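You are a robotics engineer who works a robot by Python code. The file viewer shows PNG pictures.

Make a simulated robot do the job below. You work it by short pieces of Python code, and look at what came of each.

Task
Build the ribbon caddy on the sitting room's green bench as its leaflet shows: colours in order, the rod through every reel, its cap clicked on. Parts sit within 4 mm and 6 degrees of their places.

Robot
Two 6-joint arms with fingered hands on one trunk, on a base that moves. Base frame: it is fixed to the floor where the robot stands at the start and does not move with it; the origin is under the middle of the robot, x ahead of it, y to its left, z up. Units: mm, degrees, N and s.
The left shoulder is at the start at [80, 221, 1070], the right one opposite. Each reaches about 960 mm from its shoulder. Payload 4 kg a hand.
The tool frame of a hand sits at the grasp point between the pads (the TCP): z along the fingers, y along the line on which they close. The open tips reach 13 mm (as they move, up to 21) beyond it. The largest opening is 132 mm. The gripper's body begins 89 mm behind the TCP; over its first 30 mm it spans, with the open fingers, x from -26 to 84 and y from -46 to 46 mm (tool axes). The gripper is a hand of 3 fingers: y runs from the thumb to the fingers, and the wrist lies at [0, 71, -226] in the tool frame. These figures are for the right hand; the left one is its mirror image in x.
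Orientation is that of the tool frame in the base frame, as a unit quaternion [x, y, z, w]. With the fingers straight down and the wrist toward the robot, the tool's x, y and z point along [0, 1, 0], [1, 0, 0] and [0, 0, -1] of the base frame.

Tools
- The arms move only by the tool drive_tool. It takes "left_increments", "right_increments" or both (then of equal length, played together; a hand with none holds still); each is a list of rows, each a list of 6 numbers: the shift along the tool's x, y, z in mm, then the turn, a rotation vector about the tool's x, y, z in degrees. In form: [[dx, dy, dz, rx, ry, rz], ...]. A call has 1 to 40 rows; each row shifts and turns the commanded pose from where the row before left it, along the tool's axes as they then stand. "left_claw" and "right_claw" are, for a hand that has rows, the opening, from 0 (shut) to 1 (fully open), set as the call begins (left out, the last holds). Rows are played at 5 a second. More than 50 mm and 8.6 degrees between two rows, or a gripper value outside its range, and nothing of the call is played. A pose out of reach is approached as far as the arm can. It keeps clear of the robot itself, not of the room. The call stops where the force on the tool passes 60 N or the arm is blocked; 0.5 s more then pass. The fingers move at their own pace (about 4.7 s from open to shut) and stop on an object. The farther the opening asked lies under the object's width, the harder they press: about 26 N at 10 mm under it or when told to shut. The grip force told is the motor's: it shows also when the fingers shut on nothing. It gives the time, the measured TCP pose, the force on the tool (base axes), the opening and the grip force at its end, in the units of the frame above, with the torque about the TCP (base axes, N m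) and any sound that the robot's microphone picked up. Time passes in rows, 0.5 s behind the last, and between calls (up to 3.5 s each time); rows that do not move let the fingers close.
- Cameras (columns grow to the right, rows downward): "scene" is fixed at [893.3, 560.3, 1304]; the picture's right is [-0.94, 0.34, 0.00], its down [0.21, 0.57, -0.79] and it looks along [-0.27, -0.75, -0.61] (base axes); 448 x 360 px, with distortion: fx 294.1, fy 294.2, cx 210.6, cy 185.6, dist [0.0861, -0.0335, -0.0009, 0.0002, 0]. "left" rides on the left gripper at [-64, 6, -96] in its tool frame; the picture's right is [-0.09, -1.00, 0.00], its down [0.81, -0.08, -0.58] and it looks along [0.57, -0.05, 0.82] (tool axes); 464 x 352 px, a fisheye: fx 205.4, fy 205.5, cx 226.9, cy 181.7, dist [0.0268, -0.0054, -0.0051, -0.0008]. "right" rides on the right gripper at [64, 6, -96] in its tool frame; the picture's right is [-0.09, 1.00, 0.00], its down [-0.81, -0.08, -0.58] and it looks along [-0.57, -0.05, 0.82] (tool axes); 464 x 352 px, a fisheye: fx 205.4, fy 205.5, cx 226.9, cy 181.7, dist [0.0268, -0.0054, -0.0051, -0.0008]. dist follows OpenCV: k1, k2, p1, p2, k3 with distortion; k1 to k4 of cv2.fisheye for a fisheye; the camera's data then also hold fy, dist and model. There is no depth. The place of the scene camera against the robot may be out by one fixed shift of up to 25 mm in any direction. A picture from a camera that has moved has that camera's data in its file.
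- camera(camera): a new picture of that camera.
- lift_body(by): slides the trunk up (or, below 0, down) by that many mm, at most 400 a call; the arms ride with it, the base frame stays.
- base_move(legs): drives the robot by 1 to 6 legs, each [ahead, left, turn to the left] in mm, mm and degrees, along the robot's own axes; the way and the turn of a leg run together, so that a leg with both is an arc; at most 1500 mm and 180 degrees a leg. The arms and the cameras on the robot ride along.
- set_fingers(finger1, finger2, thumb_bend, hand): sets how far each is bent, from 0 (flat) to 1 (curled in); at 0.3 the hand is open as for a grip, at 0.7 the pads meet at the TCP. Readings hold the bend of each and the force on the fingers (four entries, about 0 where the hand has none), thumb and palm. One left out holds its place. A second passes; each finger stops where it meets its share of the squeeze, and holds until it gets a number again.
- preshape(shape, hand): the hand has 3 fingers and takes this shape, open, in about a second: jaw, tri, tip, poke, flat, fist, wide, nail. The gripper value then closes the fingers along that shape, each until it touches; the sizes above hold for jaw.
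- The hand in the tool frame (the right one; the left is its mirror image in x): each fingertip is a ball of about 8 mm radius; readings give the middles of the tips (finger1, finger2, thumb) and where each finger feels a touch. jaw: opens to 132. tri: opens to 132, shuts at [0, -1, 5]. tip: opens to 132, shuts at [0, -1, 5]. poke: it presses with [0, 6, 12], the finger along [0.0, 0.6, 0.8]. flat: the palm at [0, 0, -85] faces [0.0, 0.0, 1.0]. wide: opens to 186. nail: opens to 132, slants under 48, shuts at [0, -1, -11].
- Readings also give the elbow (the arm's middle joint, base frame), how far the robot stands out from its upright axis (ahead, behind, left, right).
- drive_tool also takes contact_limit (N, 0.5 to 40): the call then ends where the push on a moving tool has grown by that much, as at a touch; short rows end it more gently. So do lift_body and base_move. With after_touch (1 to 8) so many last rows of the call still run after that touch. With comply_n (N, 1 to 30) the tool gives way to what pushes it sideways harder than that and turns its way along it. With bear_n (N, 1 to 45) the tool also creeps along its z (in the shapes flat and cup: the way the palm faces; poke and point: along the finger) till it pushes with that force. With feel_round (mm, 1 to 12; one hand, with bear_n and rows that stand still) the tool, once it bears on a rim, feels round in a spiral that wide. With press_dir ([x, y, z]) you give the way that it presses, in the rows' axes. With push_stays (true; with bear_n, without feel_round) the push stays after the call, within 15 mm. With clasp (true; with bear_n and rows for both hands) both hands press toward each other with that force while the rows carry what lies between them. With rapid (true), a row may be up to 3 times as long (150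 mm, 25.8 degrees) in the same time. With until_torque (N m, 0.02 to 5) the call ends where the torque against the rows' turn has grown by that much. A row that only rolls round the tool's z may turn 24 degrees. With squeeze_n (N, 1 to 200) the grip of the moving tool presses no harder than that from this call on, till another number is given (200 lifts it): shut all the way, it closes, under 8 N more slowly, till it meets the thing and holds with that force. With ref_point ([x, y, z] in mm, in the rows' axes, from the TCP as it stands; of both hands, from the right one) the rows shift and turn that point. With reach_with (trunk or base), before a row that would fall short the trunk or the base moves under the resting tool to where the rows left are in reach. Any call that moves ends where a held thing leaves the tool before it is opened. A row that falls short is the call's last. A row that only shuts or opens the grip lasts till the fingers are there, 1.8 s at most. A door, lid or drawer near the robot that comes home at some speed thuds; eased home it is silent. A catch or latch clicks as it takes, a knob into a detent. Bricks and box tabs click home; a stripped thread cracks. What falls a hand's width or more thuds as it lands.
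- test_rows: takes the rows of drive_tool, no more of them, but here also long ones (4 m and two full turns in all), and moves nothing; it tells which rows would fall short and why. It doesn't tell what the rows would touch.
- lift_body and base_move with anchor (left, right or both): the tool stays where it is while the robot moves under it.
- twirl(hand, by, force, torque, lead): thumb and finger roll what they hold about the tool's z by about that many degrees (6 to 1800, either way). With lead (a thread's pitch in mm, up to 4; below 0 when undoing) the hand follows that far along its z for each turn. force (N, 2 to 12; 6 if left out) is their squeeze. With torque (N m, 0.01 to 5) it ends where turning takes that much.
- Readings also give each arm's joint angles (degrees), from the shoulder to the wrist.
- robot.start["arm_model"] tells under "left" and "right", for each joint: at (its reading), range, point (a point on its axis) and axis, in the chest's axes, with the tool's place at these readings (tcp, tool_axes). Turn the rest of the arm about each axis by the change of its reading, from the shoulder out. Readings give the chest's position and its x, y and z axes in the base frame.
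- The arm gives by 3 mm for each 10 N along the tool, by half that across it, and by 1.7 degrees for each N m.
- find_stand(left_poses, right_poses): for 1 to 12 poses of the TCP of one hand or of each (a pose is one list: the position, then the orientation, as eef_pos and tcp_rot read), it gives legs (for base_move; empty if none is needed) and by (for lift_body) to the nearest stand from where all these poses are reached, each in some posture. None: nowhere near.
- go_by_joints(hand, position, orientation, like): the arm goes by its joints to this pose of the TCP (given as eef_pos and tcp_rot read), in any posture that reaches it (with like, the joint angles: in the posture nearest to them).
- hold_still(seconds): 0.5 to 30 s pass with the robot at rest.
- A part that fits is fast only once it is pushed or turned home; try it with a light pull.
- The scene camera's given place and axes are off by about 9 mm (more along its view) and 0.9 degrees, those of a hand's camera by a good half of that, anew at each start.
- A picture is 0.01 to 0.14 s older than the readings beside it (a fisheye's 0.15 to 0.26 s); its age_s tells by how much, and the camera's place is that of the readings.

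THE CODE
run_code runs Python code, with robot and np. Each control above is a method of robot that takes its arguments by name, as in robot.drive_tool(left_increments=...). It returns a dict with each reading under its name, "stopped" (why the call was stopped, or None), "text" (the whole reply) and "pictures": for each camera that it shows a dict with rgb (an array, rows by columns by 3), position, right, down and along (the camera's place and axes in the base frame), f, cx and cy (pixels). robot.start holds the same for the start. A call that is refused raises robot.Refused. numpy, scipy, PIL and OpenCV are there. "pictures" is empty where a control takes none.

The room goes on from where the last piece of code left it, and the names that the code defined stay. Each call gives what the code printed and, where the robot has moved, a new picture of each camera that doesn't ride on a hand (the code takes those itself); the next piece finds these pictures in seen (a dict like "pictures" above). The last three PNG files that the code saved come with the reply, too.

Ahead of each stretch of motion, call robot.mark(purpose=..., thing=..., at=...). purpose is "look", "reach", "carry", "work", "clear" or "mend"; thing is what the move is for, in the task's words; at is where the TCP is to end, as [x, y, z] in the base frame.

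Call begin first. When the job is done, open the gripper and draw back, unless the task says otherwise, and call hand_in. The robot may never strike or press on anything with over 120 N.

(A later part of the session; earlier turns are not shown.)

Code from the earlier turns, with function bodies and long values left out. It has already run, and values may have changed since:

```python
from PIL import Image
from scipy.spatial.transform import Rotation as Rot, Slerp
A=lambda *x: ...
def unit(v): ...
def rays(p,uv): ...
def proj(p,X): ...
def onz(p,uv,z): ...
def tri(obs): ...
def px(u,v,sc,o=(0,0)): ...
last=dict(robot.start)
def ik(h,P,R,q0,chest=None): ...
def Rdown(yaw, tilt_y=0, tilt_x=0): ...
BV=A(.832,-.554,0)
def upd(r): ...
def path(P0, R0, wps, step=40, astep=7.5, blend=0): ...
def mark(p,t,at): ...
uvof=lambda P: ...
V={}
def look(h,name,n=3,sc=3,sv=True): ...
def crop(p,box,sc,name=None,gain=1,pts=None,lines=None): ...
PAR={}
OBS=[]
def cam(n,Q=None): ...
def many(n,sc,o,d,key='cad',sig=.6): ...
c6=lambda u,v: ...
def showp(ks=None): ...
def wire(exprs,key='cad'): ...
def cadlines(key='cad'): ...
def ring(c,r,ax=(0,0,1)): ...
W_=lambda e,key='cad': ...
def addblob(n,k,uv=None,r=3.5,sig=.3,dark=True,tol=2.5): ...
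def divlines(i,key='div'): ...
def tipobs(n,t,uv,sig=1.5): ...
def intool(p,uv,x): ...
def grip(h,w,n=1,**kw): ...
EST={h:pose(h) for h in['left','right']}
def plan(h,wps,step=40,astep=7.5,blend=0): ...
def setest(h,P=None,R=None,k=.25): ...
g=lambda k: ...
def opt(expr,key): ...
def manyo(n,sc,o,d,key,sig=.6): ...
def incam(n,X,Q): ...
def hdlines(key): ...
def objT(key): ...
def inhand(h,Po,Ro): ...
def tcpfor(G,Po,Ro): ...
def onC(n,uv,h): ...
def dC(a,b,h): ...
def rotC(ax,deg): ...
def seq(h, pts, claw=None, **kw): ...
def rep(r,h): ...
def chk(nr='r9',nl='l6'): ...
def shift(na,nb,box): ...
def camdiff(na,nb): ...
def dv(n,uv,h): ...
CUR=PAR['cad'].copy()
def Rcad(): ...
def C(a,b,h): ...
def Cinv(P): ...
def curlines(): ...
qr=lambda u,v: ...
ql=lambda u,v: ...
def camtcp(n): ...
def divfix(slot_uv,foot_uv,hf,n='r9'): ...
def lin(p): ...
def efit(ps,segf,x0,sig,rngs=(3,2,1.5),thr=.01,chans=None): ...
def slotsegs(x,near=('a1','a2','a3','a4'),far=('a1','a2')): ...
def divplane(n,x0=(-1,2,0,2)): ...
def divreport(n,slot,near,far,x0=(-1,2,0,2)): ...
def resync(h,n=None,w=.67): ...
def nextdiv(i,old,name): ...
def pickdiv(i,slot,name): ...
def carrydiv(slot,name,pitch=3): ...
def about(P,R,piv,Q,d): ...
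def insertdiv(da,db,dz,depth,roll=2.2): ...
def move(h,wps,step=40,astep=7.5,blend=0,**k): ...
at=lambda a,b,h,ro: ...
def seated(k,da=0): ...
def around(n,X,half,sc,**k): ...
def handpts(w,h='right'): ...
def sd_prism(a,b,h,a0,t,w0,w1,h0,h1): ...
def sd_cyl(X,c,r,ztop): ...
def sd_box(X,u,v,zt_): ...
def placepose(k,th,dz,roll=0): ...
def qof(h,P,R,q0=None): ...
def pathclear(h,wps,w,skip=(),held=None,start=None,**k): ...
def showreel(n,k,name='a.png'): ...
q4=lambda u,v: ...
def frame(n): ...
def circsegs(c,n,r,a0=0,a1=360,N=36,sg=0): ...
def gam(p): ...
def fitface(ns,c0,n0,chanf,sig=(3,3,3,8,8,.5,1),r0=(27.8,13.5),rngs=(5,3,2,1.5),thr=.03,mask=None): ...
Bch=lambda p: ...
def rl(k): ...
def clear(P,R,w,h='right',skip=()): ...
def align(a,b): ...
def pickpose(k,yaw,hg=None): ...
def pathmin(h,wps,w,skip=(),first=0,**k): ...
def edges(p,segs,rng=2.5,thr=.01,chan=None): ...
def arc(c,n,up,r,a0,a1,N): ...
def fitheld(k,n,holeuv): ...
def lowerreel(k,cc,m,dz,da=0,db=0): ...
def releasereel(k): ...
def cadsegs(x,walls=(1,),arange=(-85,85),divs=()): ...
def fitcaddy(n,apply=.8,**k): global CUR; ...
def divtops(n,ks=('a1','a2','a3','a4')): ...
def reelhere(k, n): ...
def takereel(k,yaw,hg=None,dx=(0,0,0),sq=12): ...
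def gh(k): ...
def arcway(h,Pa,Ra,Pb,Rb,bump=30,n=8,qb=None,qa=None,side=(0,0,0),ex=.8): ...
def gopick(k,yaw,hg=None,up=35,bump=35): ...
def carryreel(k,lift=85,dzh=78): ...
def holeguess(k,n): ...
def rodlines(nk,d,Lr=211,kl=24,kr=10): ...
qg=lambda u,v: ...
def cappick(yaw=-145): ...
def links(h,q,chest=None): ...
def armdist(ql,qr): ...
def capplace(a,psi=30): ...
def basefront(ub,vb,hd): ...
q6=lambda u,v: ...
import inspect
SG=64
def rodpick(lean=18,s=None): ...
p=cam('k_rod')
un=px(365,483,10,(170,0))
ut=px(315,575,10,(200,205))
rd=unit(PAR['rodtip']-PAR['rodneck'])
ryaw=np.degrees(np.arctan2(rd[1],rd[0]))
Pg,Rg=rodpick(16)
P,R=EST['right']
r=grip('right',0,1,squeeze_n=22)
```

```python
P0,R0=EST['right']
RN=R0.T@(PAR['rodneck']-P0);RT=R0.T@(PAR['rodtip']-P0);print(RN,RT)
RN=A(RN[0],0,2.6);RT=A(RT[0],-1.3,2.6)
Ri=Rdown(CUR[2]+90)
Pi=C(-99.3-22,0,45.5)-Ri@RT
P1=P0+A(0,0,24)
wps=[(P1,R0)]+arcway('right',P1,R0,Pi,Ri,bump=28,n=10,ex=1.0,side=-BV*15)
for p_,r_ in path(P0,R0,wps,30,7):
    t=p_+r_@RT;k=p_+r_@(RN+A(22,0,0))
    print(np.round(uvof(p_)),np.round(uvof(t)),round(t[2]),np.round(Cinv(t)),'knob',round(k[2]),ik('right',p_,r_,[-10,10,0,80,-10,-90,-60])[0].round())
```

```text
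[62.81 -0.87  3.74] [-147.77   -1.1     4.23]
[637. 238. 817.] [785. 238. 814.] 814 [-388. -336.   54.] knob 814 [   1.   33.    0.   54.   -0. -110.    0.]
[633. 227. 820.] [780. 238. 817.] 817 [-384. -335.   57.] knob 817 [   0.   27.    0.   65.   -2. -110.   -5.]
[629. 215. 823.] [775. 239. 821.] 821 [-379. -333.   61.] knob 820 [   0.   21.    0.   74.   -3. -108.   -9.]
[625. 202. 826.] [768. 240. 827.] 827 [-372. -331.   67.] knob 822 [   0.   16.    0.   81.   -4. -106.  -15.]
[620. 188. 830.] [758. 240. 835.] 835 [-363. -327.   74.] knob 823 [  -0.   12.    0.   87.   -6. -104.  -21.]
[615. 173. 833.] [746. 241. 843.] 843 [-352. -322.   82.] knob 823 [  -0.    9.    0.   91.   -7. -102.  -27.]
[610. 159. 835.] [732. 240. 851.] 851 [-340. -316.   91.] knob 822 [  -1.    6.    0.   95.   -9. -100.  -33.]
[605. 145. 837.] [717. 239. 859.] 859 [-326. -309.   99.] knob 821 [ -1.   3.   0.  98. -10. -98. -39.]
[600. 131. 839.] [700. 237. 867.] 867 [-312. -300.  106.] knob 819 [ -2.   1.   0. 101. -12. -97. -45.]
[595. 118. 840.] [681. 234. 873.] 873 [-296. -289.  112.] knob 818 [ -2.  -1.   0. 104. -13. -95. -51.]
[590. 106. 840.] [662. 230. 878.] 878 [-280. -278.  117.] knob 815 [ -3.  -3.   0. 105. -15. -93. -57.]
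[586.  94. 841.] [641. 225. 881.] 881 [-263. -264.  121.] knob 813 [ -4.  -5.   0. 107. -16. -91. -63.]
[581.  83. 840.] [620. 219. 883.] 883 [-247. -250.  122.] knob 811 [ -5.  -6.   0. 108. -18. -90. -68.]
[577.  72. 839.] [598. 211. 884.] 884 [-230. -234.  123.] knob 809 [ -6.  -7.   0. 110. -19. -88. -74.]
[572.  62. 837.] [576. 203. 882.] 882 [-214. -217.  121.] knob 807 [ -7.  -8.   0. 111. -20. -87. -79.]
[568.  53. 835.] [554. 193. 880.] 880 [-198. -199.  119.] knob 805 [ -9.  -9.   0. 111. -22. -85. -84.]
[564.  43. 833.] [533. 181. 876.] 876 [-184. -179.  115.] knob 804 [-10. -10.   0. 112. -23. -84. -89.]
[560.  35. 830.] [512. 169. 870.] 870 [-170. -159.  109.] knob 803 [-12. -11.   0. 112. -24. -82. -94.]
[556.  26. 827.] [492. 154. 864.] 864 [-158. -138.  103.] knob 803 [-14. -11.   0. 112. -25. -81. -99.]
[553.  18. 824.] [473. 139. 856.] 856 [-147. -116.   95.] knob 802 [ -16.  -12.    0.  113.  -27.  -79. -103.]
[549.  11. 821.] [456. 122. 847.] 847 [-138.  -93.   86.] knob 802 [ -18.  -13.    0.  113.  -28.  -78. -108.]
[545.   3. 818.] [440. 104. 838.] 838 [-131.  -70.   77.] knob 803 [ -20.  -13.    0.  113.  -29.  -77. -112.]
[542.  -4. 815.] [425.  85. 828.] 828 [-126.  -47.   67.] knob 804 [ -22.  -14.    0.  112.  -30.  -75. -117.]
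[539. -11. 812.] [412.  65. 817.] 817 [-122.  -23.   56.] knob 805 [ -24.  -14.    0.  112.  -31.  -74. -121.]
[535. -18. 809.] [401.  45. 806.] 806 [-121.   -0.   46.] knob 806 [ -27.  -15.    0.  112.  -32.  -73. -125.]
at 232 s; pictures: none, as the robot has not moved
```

```python
mark('carry','rod',C(-128,0,46.5))
wps=[(P1+A(0,0,2),R0)]+arcway('right',P1+A(0,0,2),R0,Pi,Ri,bump=28,n=10,ex=1.0,side=-BV*15)
r=move('right',wps,step=22,astep=7,blend=10,wait=2)
print(r.get('right_touch'))
look('right','i_rod',n=4,sv=False);resync('right','i_rod')
def rodin(n,RN=None,RT=None):
    P=camtcp(n);R=V[n]['R'];a=P+R@(globals()['RN'] if RN is None else RN);b=P+R@(globals()['RT'] if RT is None else RT);return a,b
a_,b_=rodin('i_rod')
crop(cam('i_rod'),(0,0,464,352),3,'a.png',lines=rodlines(a_,unit(b_-a_),kl=18,kr=11)+curlines())
around('i_rod',C(-105,0,43.8),45,12,name='b.png',gain=1.4)
print(Cinv(a_),Cinv(b_),Cinv(EST['right'][0]),Cinv(camtcp('i_rod')))
```

```text
right stop: - t 238.1 P [ 471.4 -137.   809.3] F [0.34, 0.29, -1.26] T [-0.02, 0.02, 0.01] w 6.3 ff [9.2, 10.3, 0.0, 0.0, 19.6, 0.0] q [-26.9, -15.0, 0.0, 112.5, -32.0, -73.0, -124.4]
    {'left_touch': [[-7.7, 7.4, 4.7], [8.2, 11.1, 3.3], [1.3, -8.4, 3.3]], 'right_touch': [[11.9, 2.2, 2.9], [-11.3, 1.7, 3.0], [-0.4, -5.0, 2.6]]}
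    off [-0.54  2.35  0.5 ] [ 0.31 -0.27 -0.16]
[[11.9, 2.2, 2.9], [-11.3, 1.7, 3.0], [-0.4, -5.0, 2.6]]
[-331.04    3.17   44.29] [-120.47    1.29   45.73] [-268.47    2.82   48.05] [-268.25    2.99   47.32]
at 238 s; pictures: scene, a.png, b.png
```

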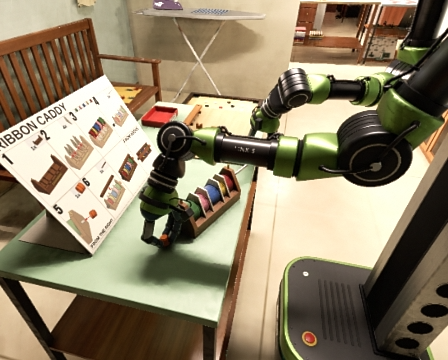

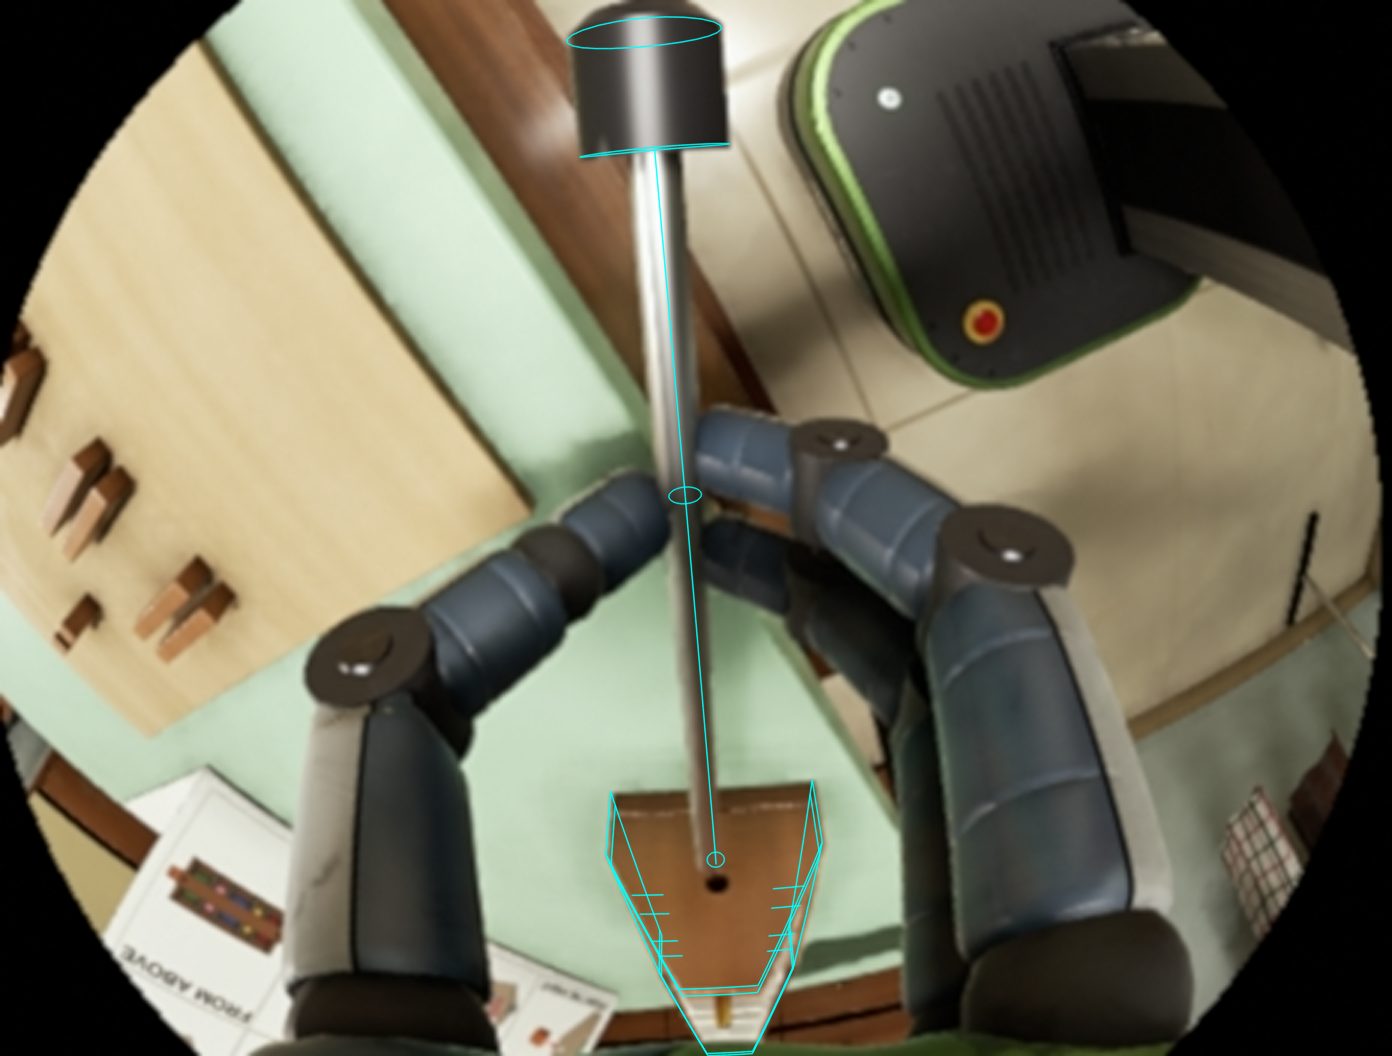

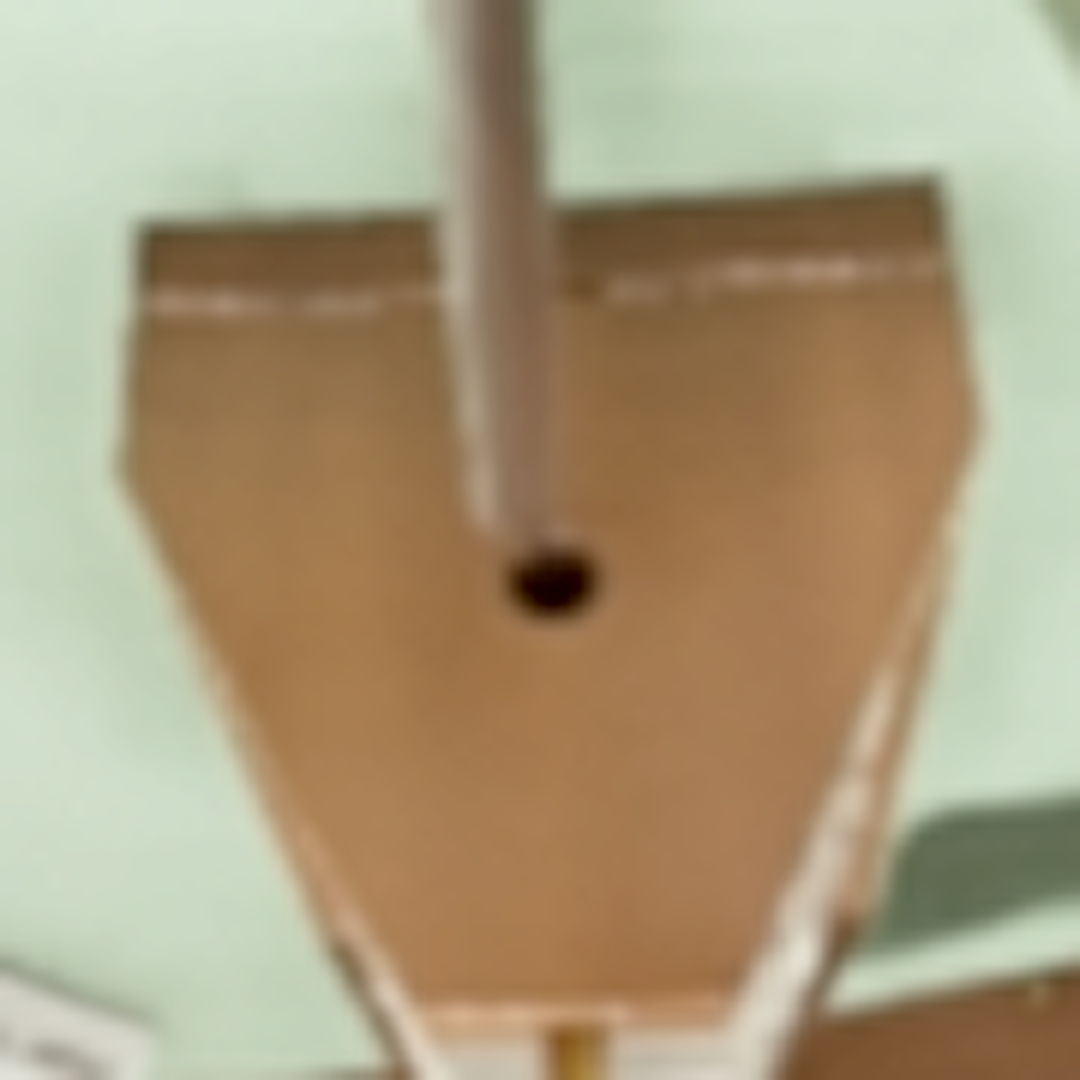

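```python
bx=(216,270,256,310)
ims=[crop(cam(n),bx,16,gain=1.3) for n in('g_rod','i_rod')]
bx2=(186,0,250,64)
im2=[crop(cam(n),bx2,10,gain=1.5) for n in('g_rod','i_rod')]
Image.fromarray(np.vstack([np.hstack(ims),np.hstack(im2)])).save('a.png')
for n,(a,b) in (('g_rod',(PAR['rodneck'],PAR['rodtip'])),('i_rod',(a_,b_))):
    print(n,(proj(cam(n),b)[0]-bx[:2]+.5)*16,(proj(cam(n),a)[0]-bx2[:2]+.5)*10, V[n]['R'].T@(a-camtcp(n)), V[n]['R'].T@(b-camtcp(n)))
print((proj(cam('i_rod'),C(-99.3,0,43.8))[0]-bx[:2]+.5)*16)
look('scene','s_b',n=6,sv=False)
around('s_b',C(-150,0,44),45,12,name='b.png',pts=[a_,b_,(a_+b_)/2,C(-99.3,0,43.8),C(-93.3,0,99)])
```

```text
g_rod [361.6  277.36] [295.57 497.73] [63.36 -0.98  3.36] [-147.22   -1.44    4.33]
i_rod [363.04 286.87] [321.79 496.27] [62.81 -0.    2.6 ] [-147.77   -1.3     2.6 ]
[356.5  381.86]
at 238 s; pictures: a.png, b.png
```

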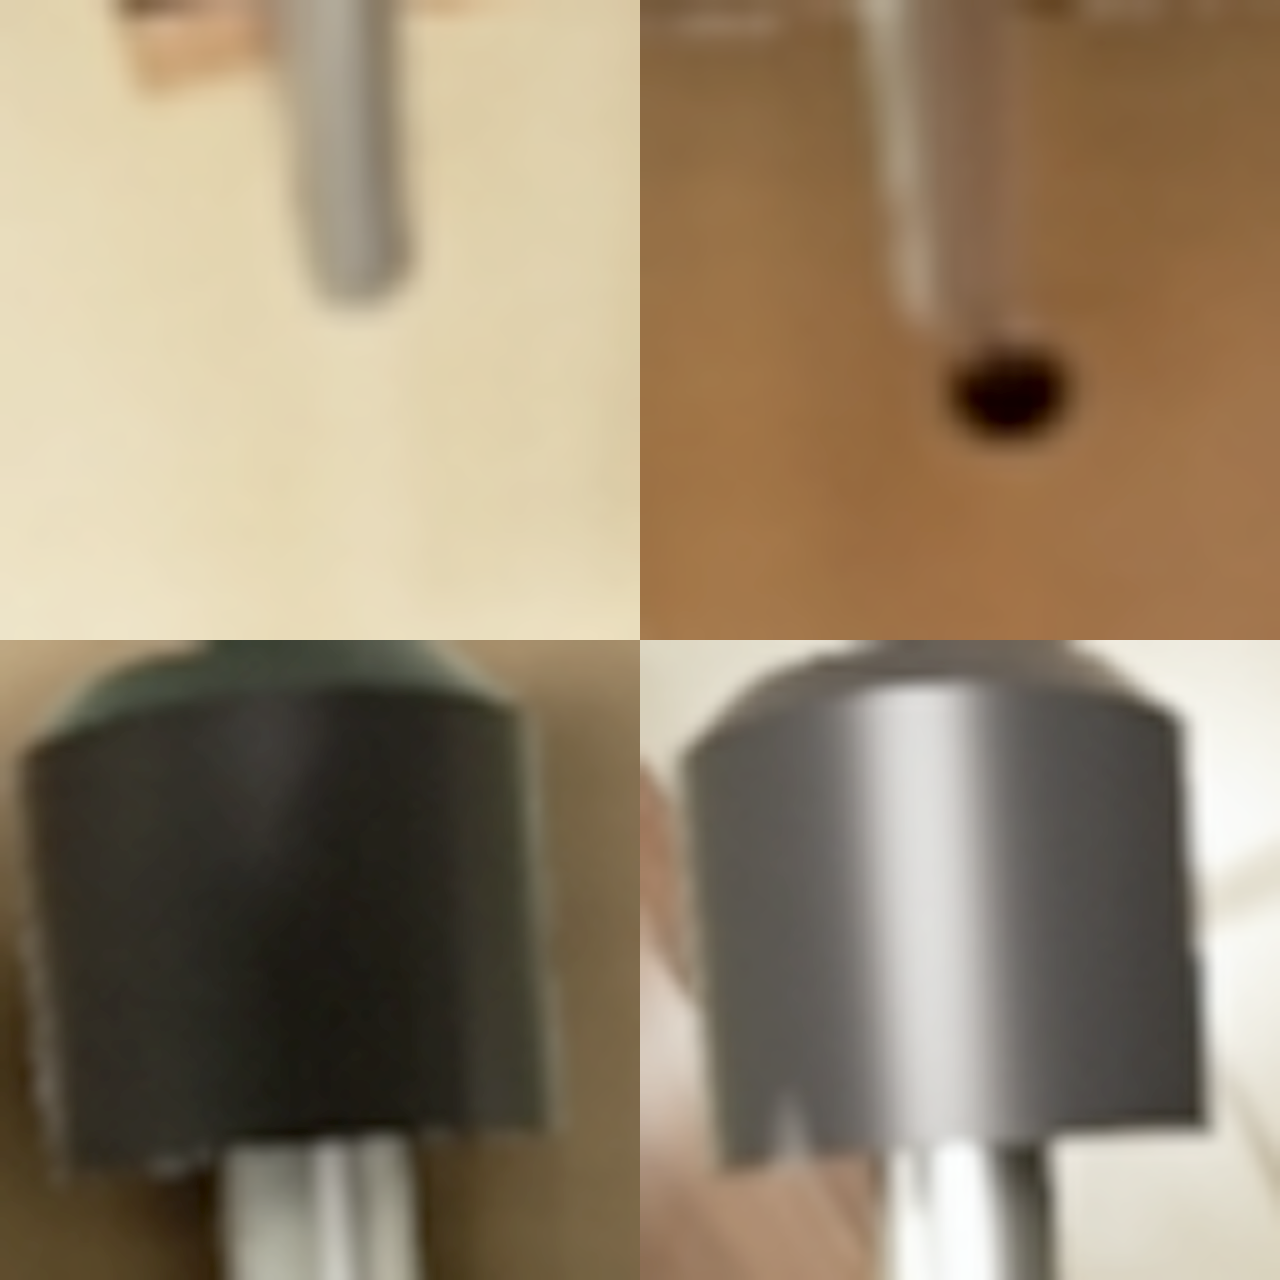

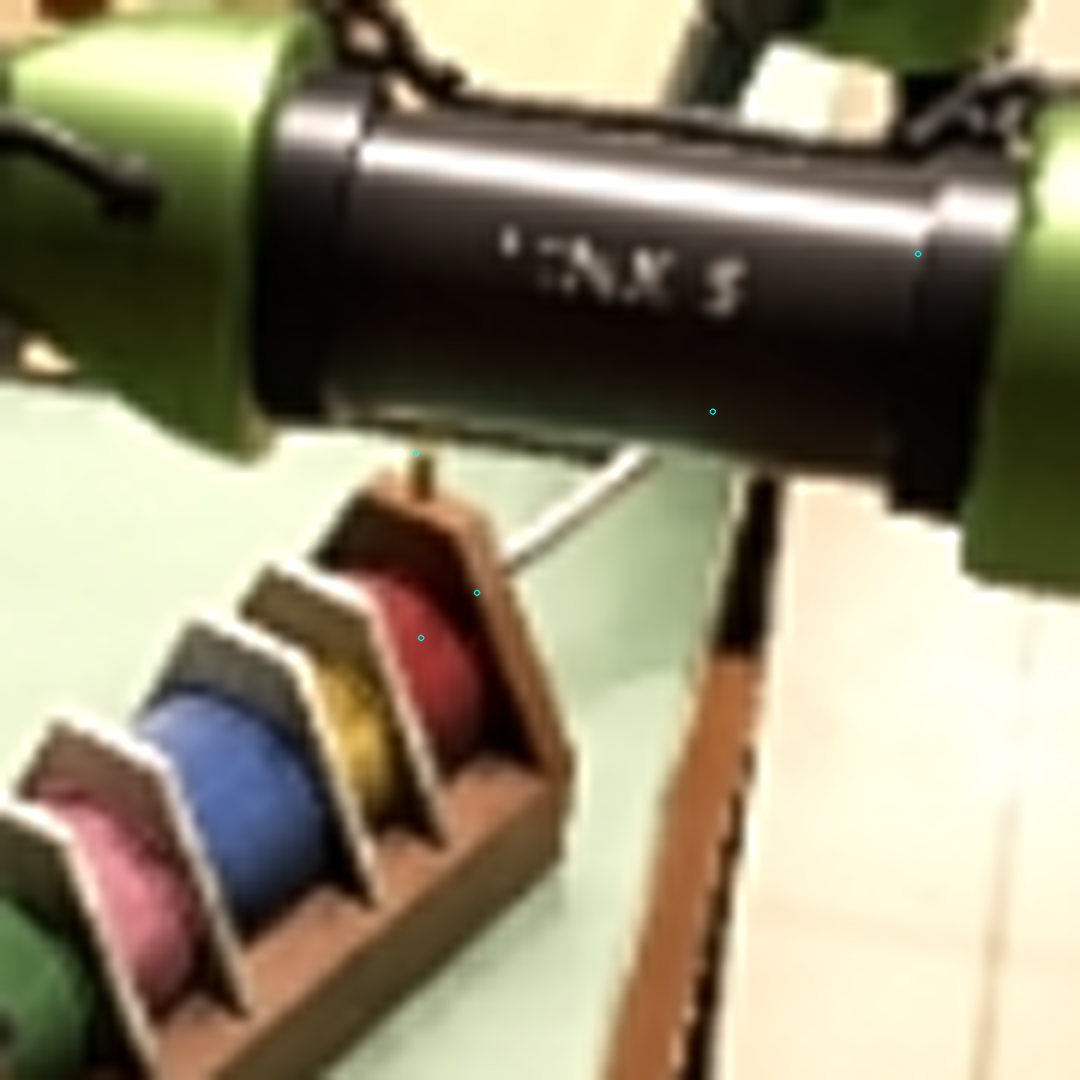

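```python
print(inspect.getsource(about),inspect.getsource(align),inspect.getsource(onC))
fitcaddy('i_rod',apply=0)
p=cam('i_rod');R=V['i_rod']['R'];P=camtcp('i_rod')
def onplane(p,uv,X0,n):
    d=rays(p,uv)[0];return p['position']+d*((X0-p['position'])@n)/(d@n)
tip=onplane(p,px(328,325,16,bx[:2]),P+R@A(-147.8,0,0),R[:,0])
neck=onplane(p,px(329,497,10,bx2[:2]),P+R@A(0,0,4.3),R[:,2])
hole=onplane(p,px(368,387,16,bx[:2]),C(-99.3,0,0),dC(1,0,0))
print(Cinv(tip),Cinv(neck),Cinv(hole),R.T@(tip-P),R.T@(neck-P))
print(Rot.from_matrix(R@EST['right'][1].T).as_rotvec(degrees=True))
crop(p,(196,250,286,352),10,'a.png',gain=1.3,lines=curlines())
```

```text
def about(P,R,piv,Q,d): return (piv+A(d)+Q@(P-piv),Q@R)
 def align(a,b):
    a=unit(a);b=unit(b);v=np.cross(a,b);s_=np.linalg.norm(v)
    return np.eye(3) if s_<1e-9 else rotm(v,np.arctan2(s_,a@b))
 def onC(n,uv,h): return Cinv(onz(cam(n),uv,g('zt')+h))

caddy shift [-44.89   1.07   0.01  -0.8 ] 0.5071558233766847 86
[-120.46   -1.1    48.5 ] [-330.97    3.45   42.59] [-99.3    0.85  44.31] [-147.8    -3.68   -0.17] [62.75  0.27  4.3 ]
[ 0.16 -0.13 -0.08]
at 238 s; pictures: a.png
```

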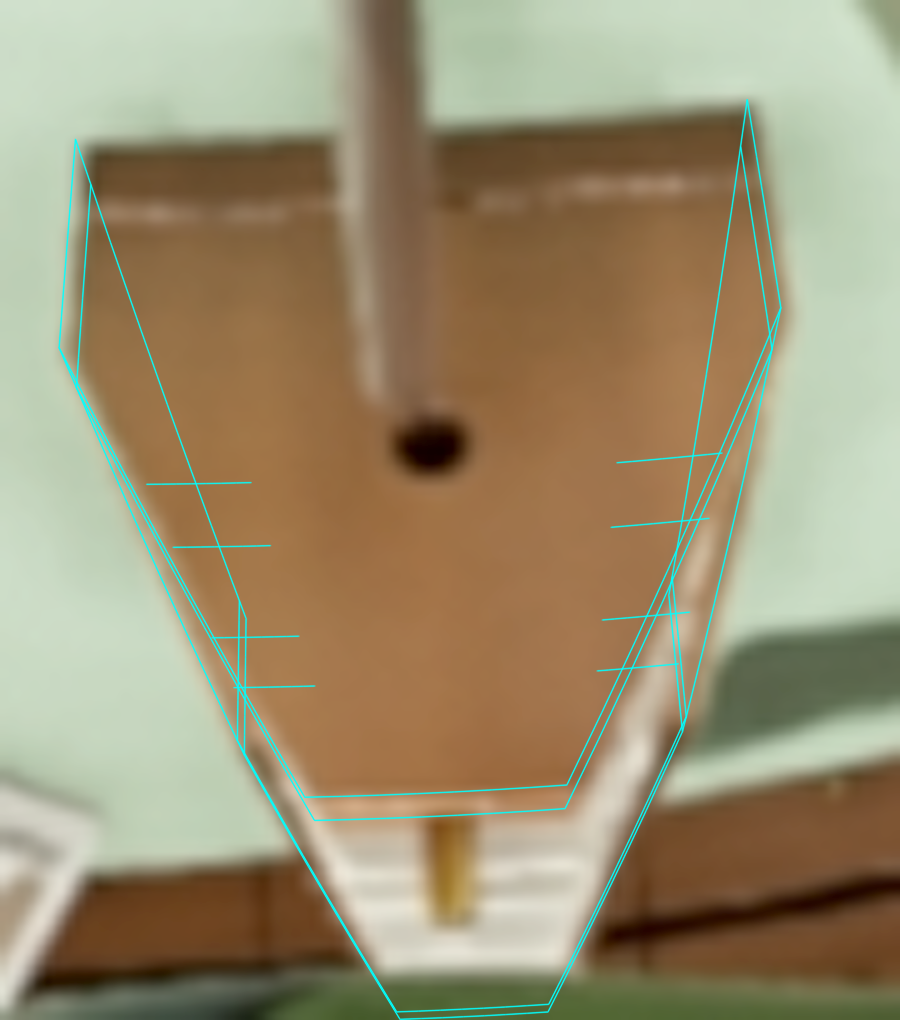

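```python
ax=dC(1,0,0)
Q=align(tip-neck,ax)
Pn,Rn=about(*EST['right'],tip,Q,hole-ax*4-tip)
RT=R.T@(tip-P);RN=R.T@(neck-P)
r=move('right',[(Pn,Rn)],step=6,wait=1)
look('right','i_rod2',n=5,sv=False)
p=cam('i_rod2');a_,b_=rodin('i_rod2');print(Cinv(a_),Cinv(b_),Cinv(EST['right'][0]),Cinv(camtcp('i_rod2')))
print((proj(p,[C(-99.3,0,43.8),b_,b_+ax*4,b_+ax*5.5])-bx[:2]+.5)*16)
Image.fromarray(np.hstack([crop(cam(n),bx,16,gain=1.3) for n in('i_rod','i_rod2')])).save('a.png')
crop(p,(190,250,290,352),10,'b.png',gain=1.3,lines=curlines())
```

```text
right stop: - t 239.9 P [ 487.2 -130.   808.9] F [-1.0, -0.7, -1.0] T [0.03, -0.02, -0.02] w 6.1 ff [9.4, 10.3, 0.1, 0.0, 19.5, 0.1] q [-29.0, -11.9, 0.0, 110.0, -32.8, -75.3, -124.6]
    {'left_touch': [[-8.1, 6.9, 5.0], [7.9, 11.2, 3.1], [1.2, -9.1, 4.0]], 'right_touch': [[11.9, 2.2, 3.2], [-11.0, 2.1, 2.4], [-0.4, -5.2, 1.9]]}
    off [ 0.27 -0.18  0.19] [ 0.45  0.01 -0.23]
[-314.21    0.07   45.56] [-103.57   -0.5    45.67] [-251.28    1.5    48.06] [-251.39    0.78   48.57]
[[345.68 330.04]
 [337.26 328.17]
 [339.18 352.96]
 [339.89 362.06]]
at 240 s; pictures: scene, a.png, b.png
```

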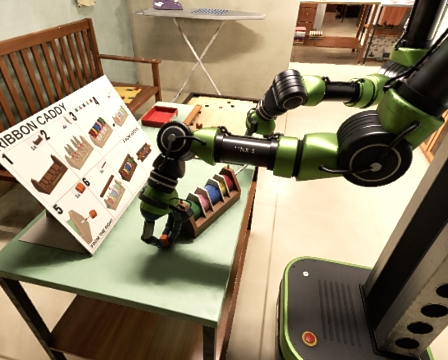

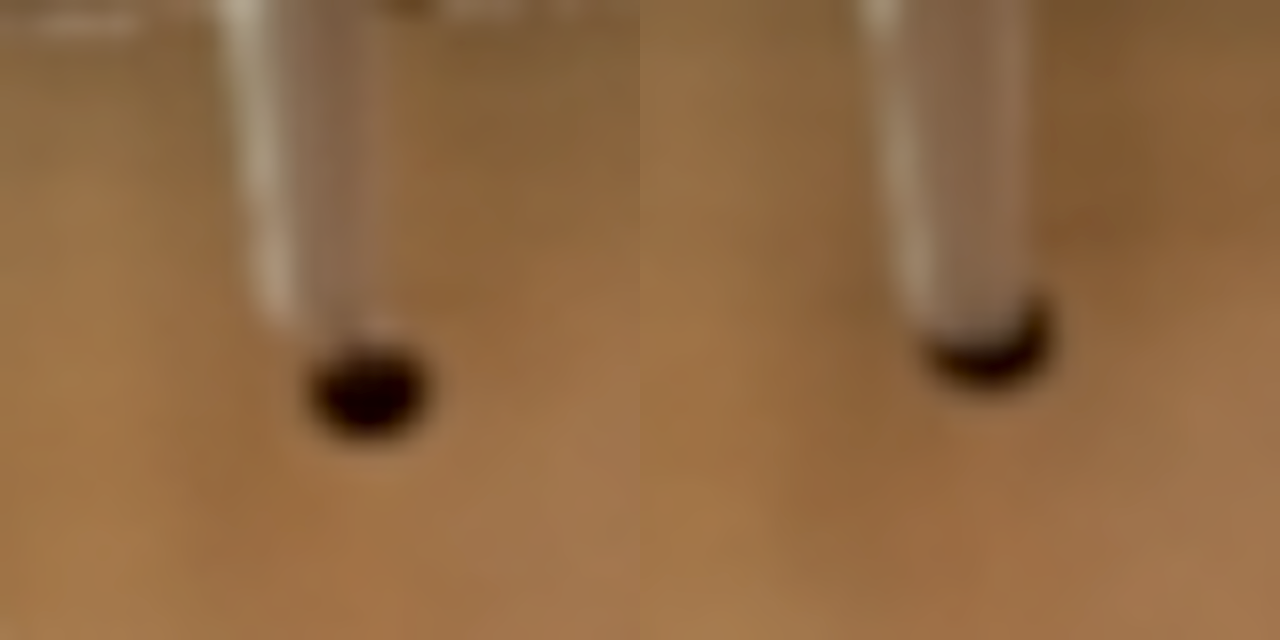

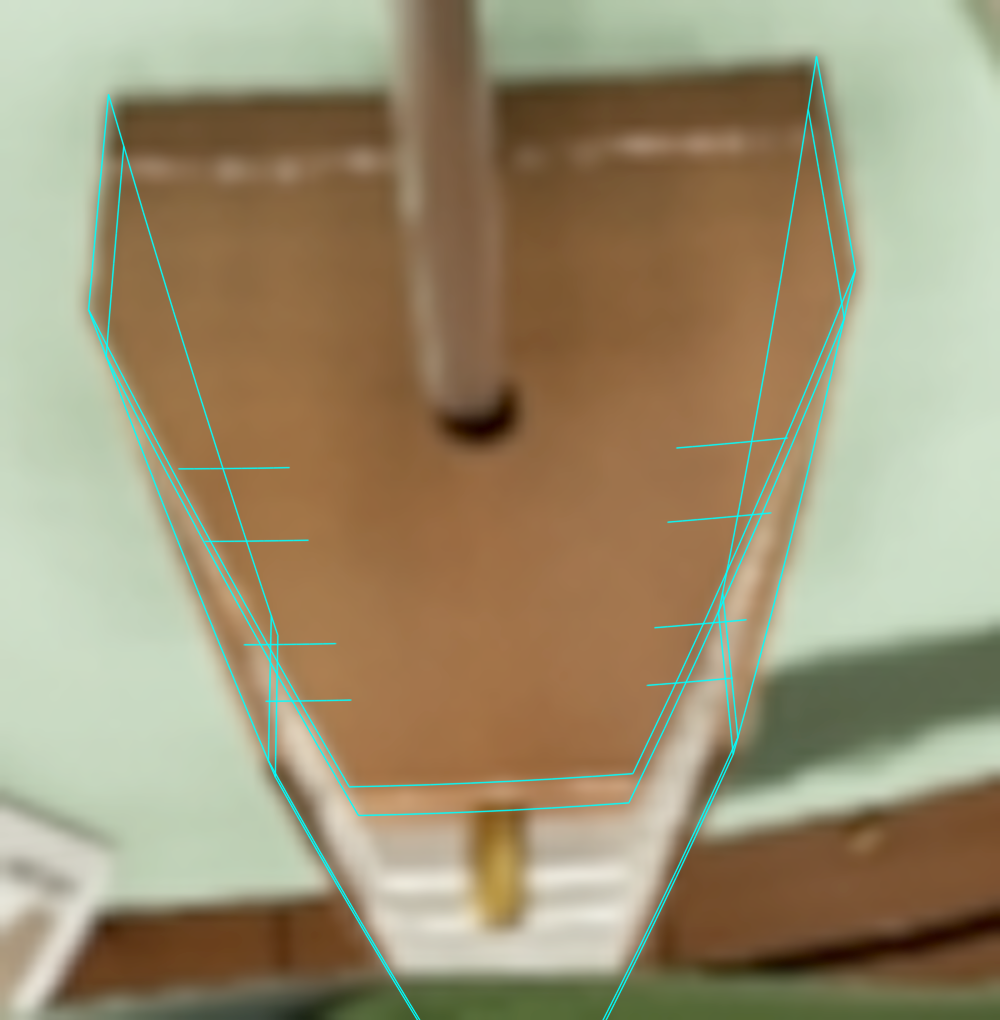

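```python
mark('work','rod',C(-128,0,47))
P,R=EST['right'];P1=P+dC(2,.9,-.8)
r=move('right',[(P1,R),(P1+ax*62,R)],step=4,contact_limit=2.0,wait=2)
look('right','i_rod3',n=4,sv=False)
p=cam('i_rod3');a_,b_=rodin('i_rod3');print(Cinv(a_),Cinv(b_),Cinv(EST['right'][0]),Cinv(camtcp('i_rod3')),r['stopped'])
crop(p,(140,180,340,352),6,'b.png',gain=1.3,lines=curlines()+[[a_,b_]])
```

```text
right stop: - t 243.9 P [542.7 -96.4 807.4] F [-0.15, 0.07, -1.17] T [0.05, -0.01, 0.01] w 5.5 ff [8.8, 11.0, 0.0, 0.0, 18.4, 0.1] q [-34.9, -3.8, 0.0, 102.0, -34.8, -78.6, -119.8]
    {'left_touch': [[-8.1, 7.1, 5.8], [8.1, 11.6, 3.4], [0.8, -9.9, 3.8]], 'right_touch': [[12.5, 1.5, 3.6], [-11.2, 0.7, 2.0], [-0.5, -5.9, 2.6]]}
    off [ 1.66 -0.83 -0.56] [ 0.23  0.01 -0.01]
[-250.09    0.08   43.86] [-39.45  -0.08  43.97] [-187.04    2.     47.12] [-187.27    0.92   46.87] None
at 244 s; pictures: scene, b.png
```

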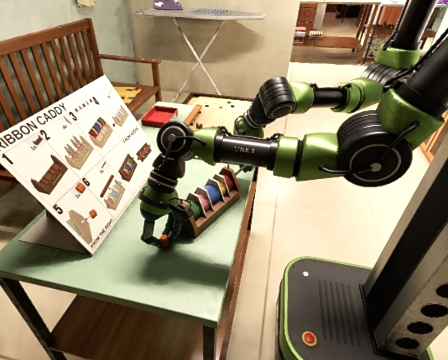

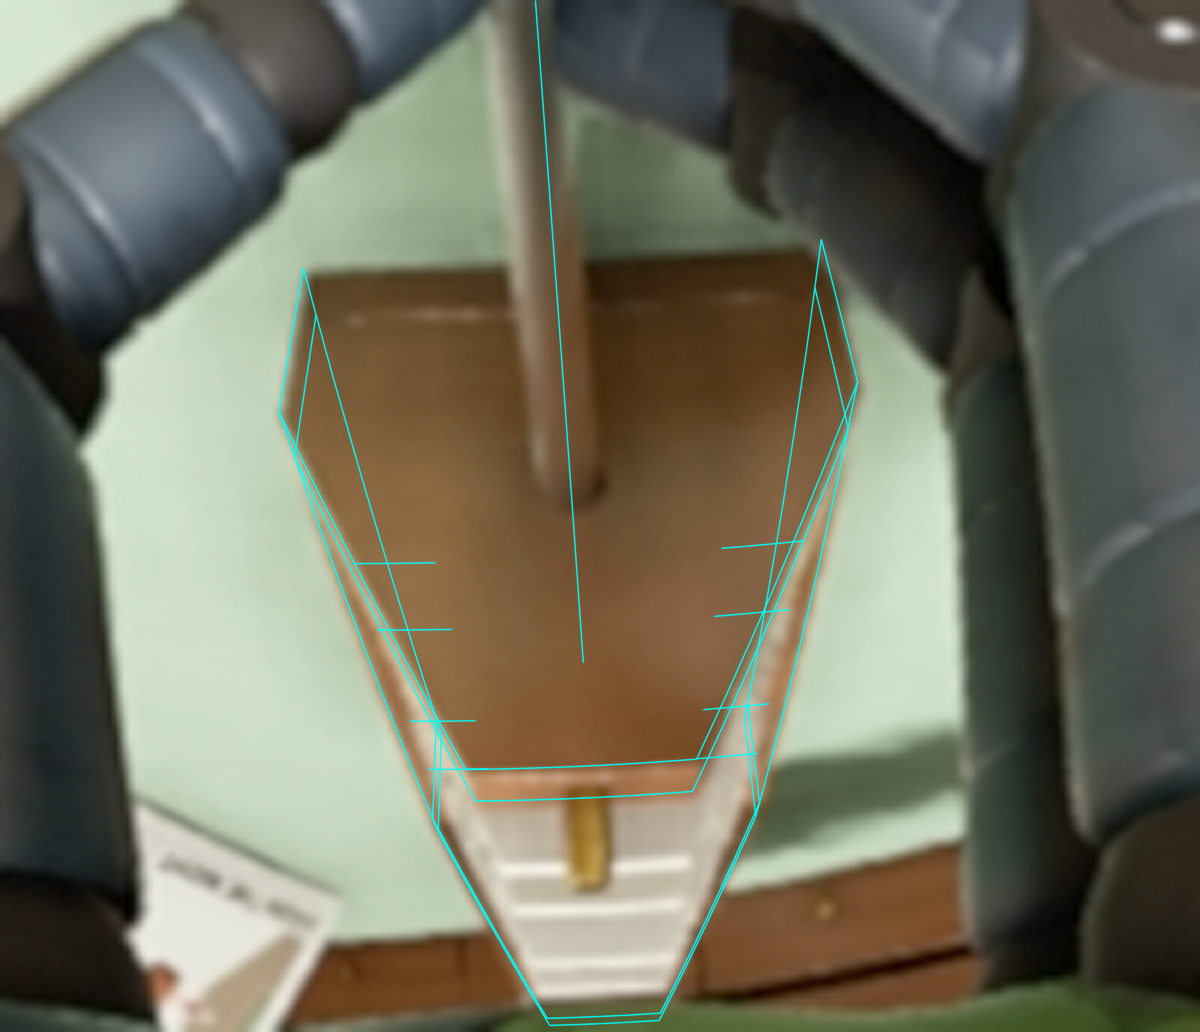

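```python
P,R=EST['right'];P1=P+dC(4,.4,0)
print(clear(P1+ax*55,R,6,'right')[:3])
r=move('right',[(P1,R),(P1+ax*55,R)],step=4.5,contact_limit=2.0,wait=2)
look('right','i_rod4',n=4,sv=False)
p=cam('i_rod4');a_,b_=rodin('i_rod4');print(Cinv(a_),Cinv(b_),Cinv(EST['right'][0]),Cinv(camtcp('i_rod4')),r['stopped'])
crop(p,(0,0,464,352),3,'b.png',gain=1.3,lines=curlines()+rodlines(a_,unit(b_-a_),kl=18,kr=11))
```

```text
[(7.4, 'wall-1', 30), (13.0, 'base', 24), (15.4, 'pin-1', 24)]
right stop: - t 247.3 P [592.3 -66.8 807.3] F [-1.2, 1.08, -1.06] T [0.01, 0.02, 0.03] w 5.5 ff [8.7, 11.9, 0.0, 0.0, 17.9, 0.0] q [-38.8, 4.1, 0.0, 93.2, -36.0, -80.1, -116.1]
    {'left_touch': [[-7.4, 6.9, 4.8], [7.8, 10.6, 2.9], [0.9, -8.5, 3.9]], 'right_touch': [[11.2, 1.0, 2.2], [-13.3, 1.0, 2.9], [-0.2, -6.0, 2.3]]}
    off [ 0.8  -2.27 -0.52] [ 0.11  0.   -0.  ]
[-192.75    0.16   45.56] [17.88 -0.   45.67] [-128.16    1.81   46.99] [-129.93    0.99   48.57] None
at 247 s; pictures: scene, b.png
```

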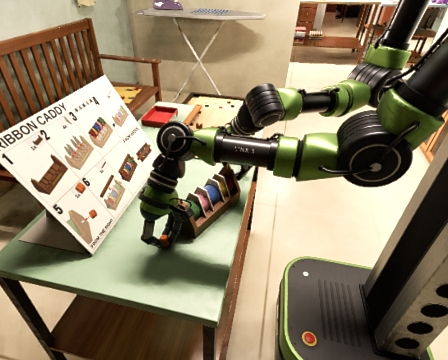

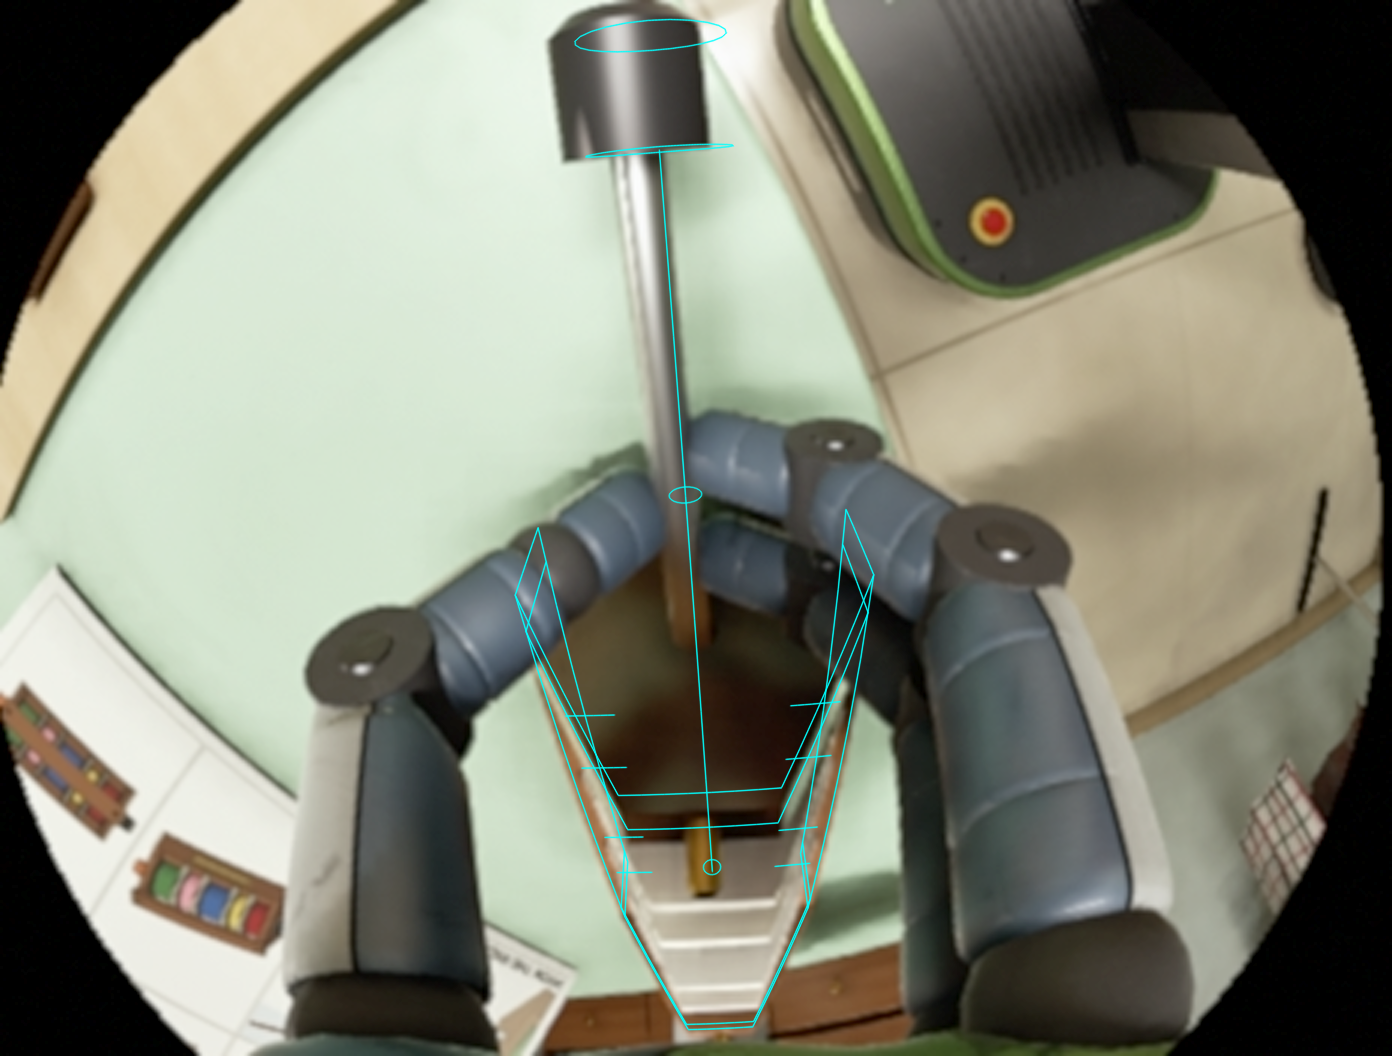

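```python
P,R=EST['right']
mark('reach','rod knob',C(-244,-25,48.5))
pts=[(P,R)]+path(P,R,[(C(-150,-.5,47.5),Ri),(C(-246,-1,48),Ri),(C(-246,-26,48.3),Ri)],step=18,blend=9)
r=seq('right',pts+[pts[-1]],claw=36/132)
look('right','i_rod5',n=4,sv=False);resync('right','i_rod5')
p=cam('i_rod5');print(Cinv(EST['right'][0]),Cinv(camtcp('i_rod5')),last['right_fingertips'])
crop(p,(0,0,464,352),3,'b.png',gain=1.3,lines=curlines()+rodlines(C(-192,0,43.5),ax,kl=18,kr=11))
```

```text
right stop: - t 250.5 P [ 505.  -149.6  809.2] F [0.1, 0.4, 0.1] T [0.0, -0.03, 0.02] w 37.5 ff [0.0, 0.0, 0.1, 0.1, 0.0, 0.0] q [-25.5, -9.7, 0.0, 107.9, -31.8, -72.9, -126.2]
    {'left_touch': [[-7.3, 7.1, 5.4], [8.1, 11.7, 2.5], [0.6, -9.1, 3.8]]}
[-246.6   -25.2    48.51] [-247.45  -25.17   48.68] [[11.7, 25.8, 5.1], [-12.8, 26.1, 4.4], [0.4, -27.2, 4.2]]
at 251 s; pictures: scene, b.png
```

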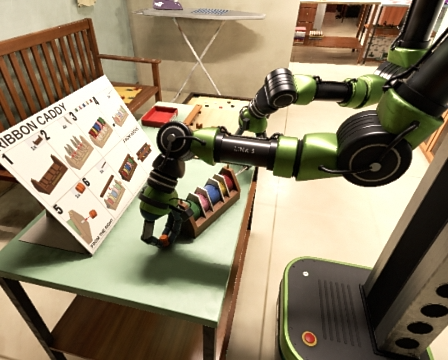

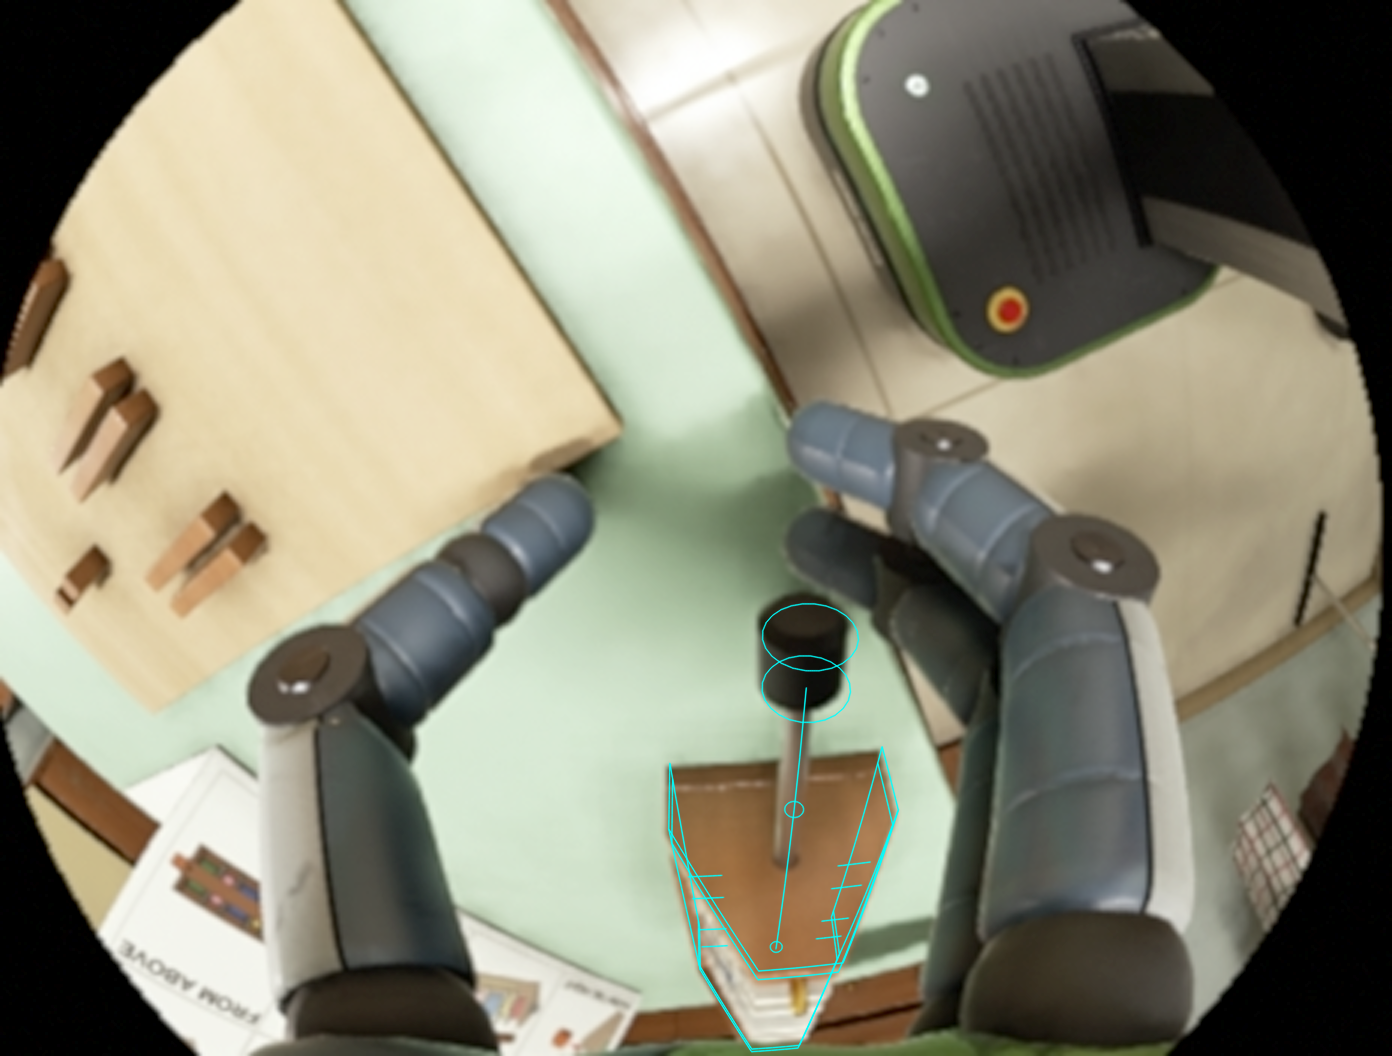

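```python
crop(p,(236,190,300,300),12,'a.png',gain=1.8)
look('scene','s_c',n=6,sv=False)
around('s_c',C(-50,0,44),50,11,name='b.png',pts=[C(-192,0,43.8),C(-170,0,43.8),C(-150,0,43.8),C(-99.3,0,43.8),C(-93.3,0,99)])
```

```text
at 251 s; pictures: a.png, b.png
```

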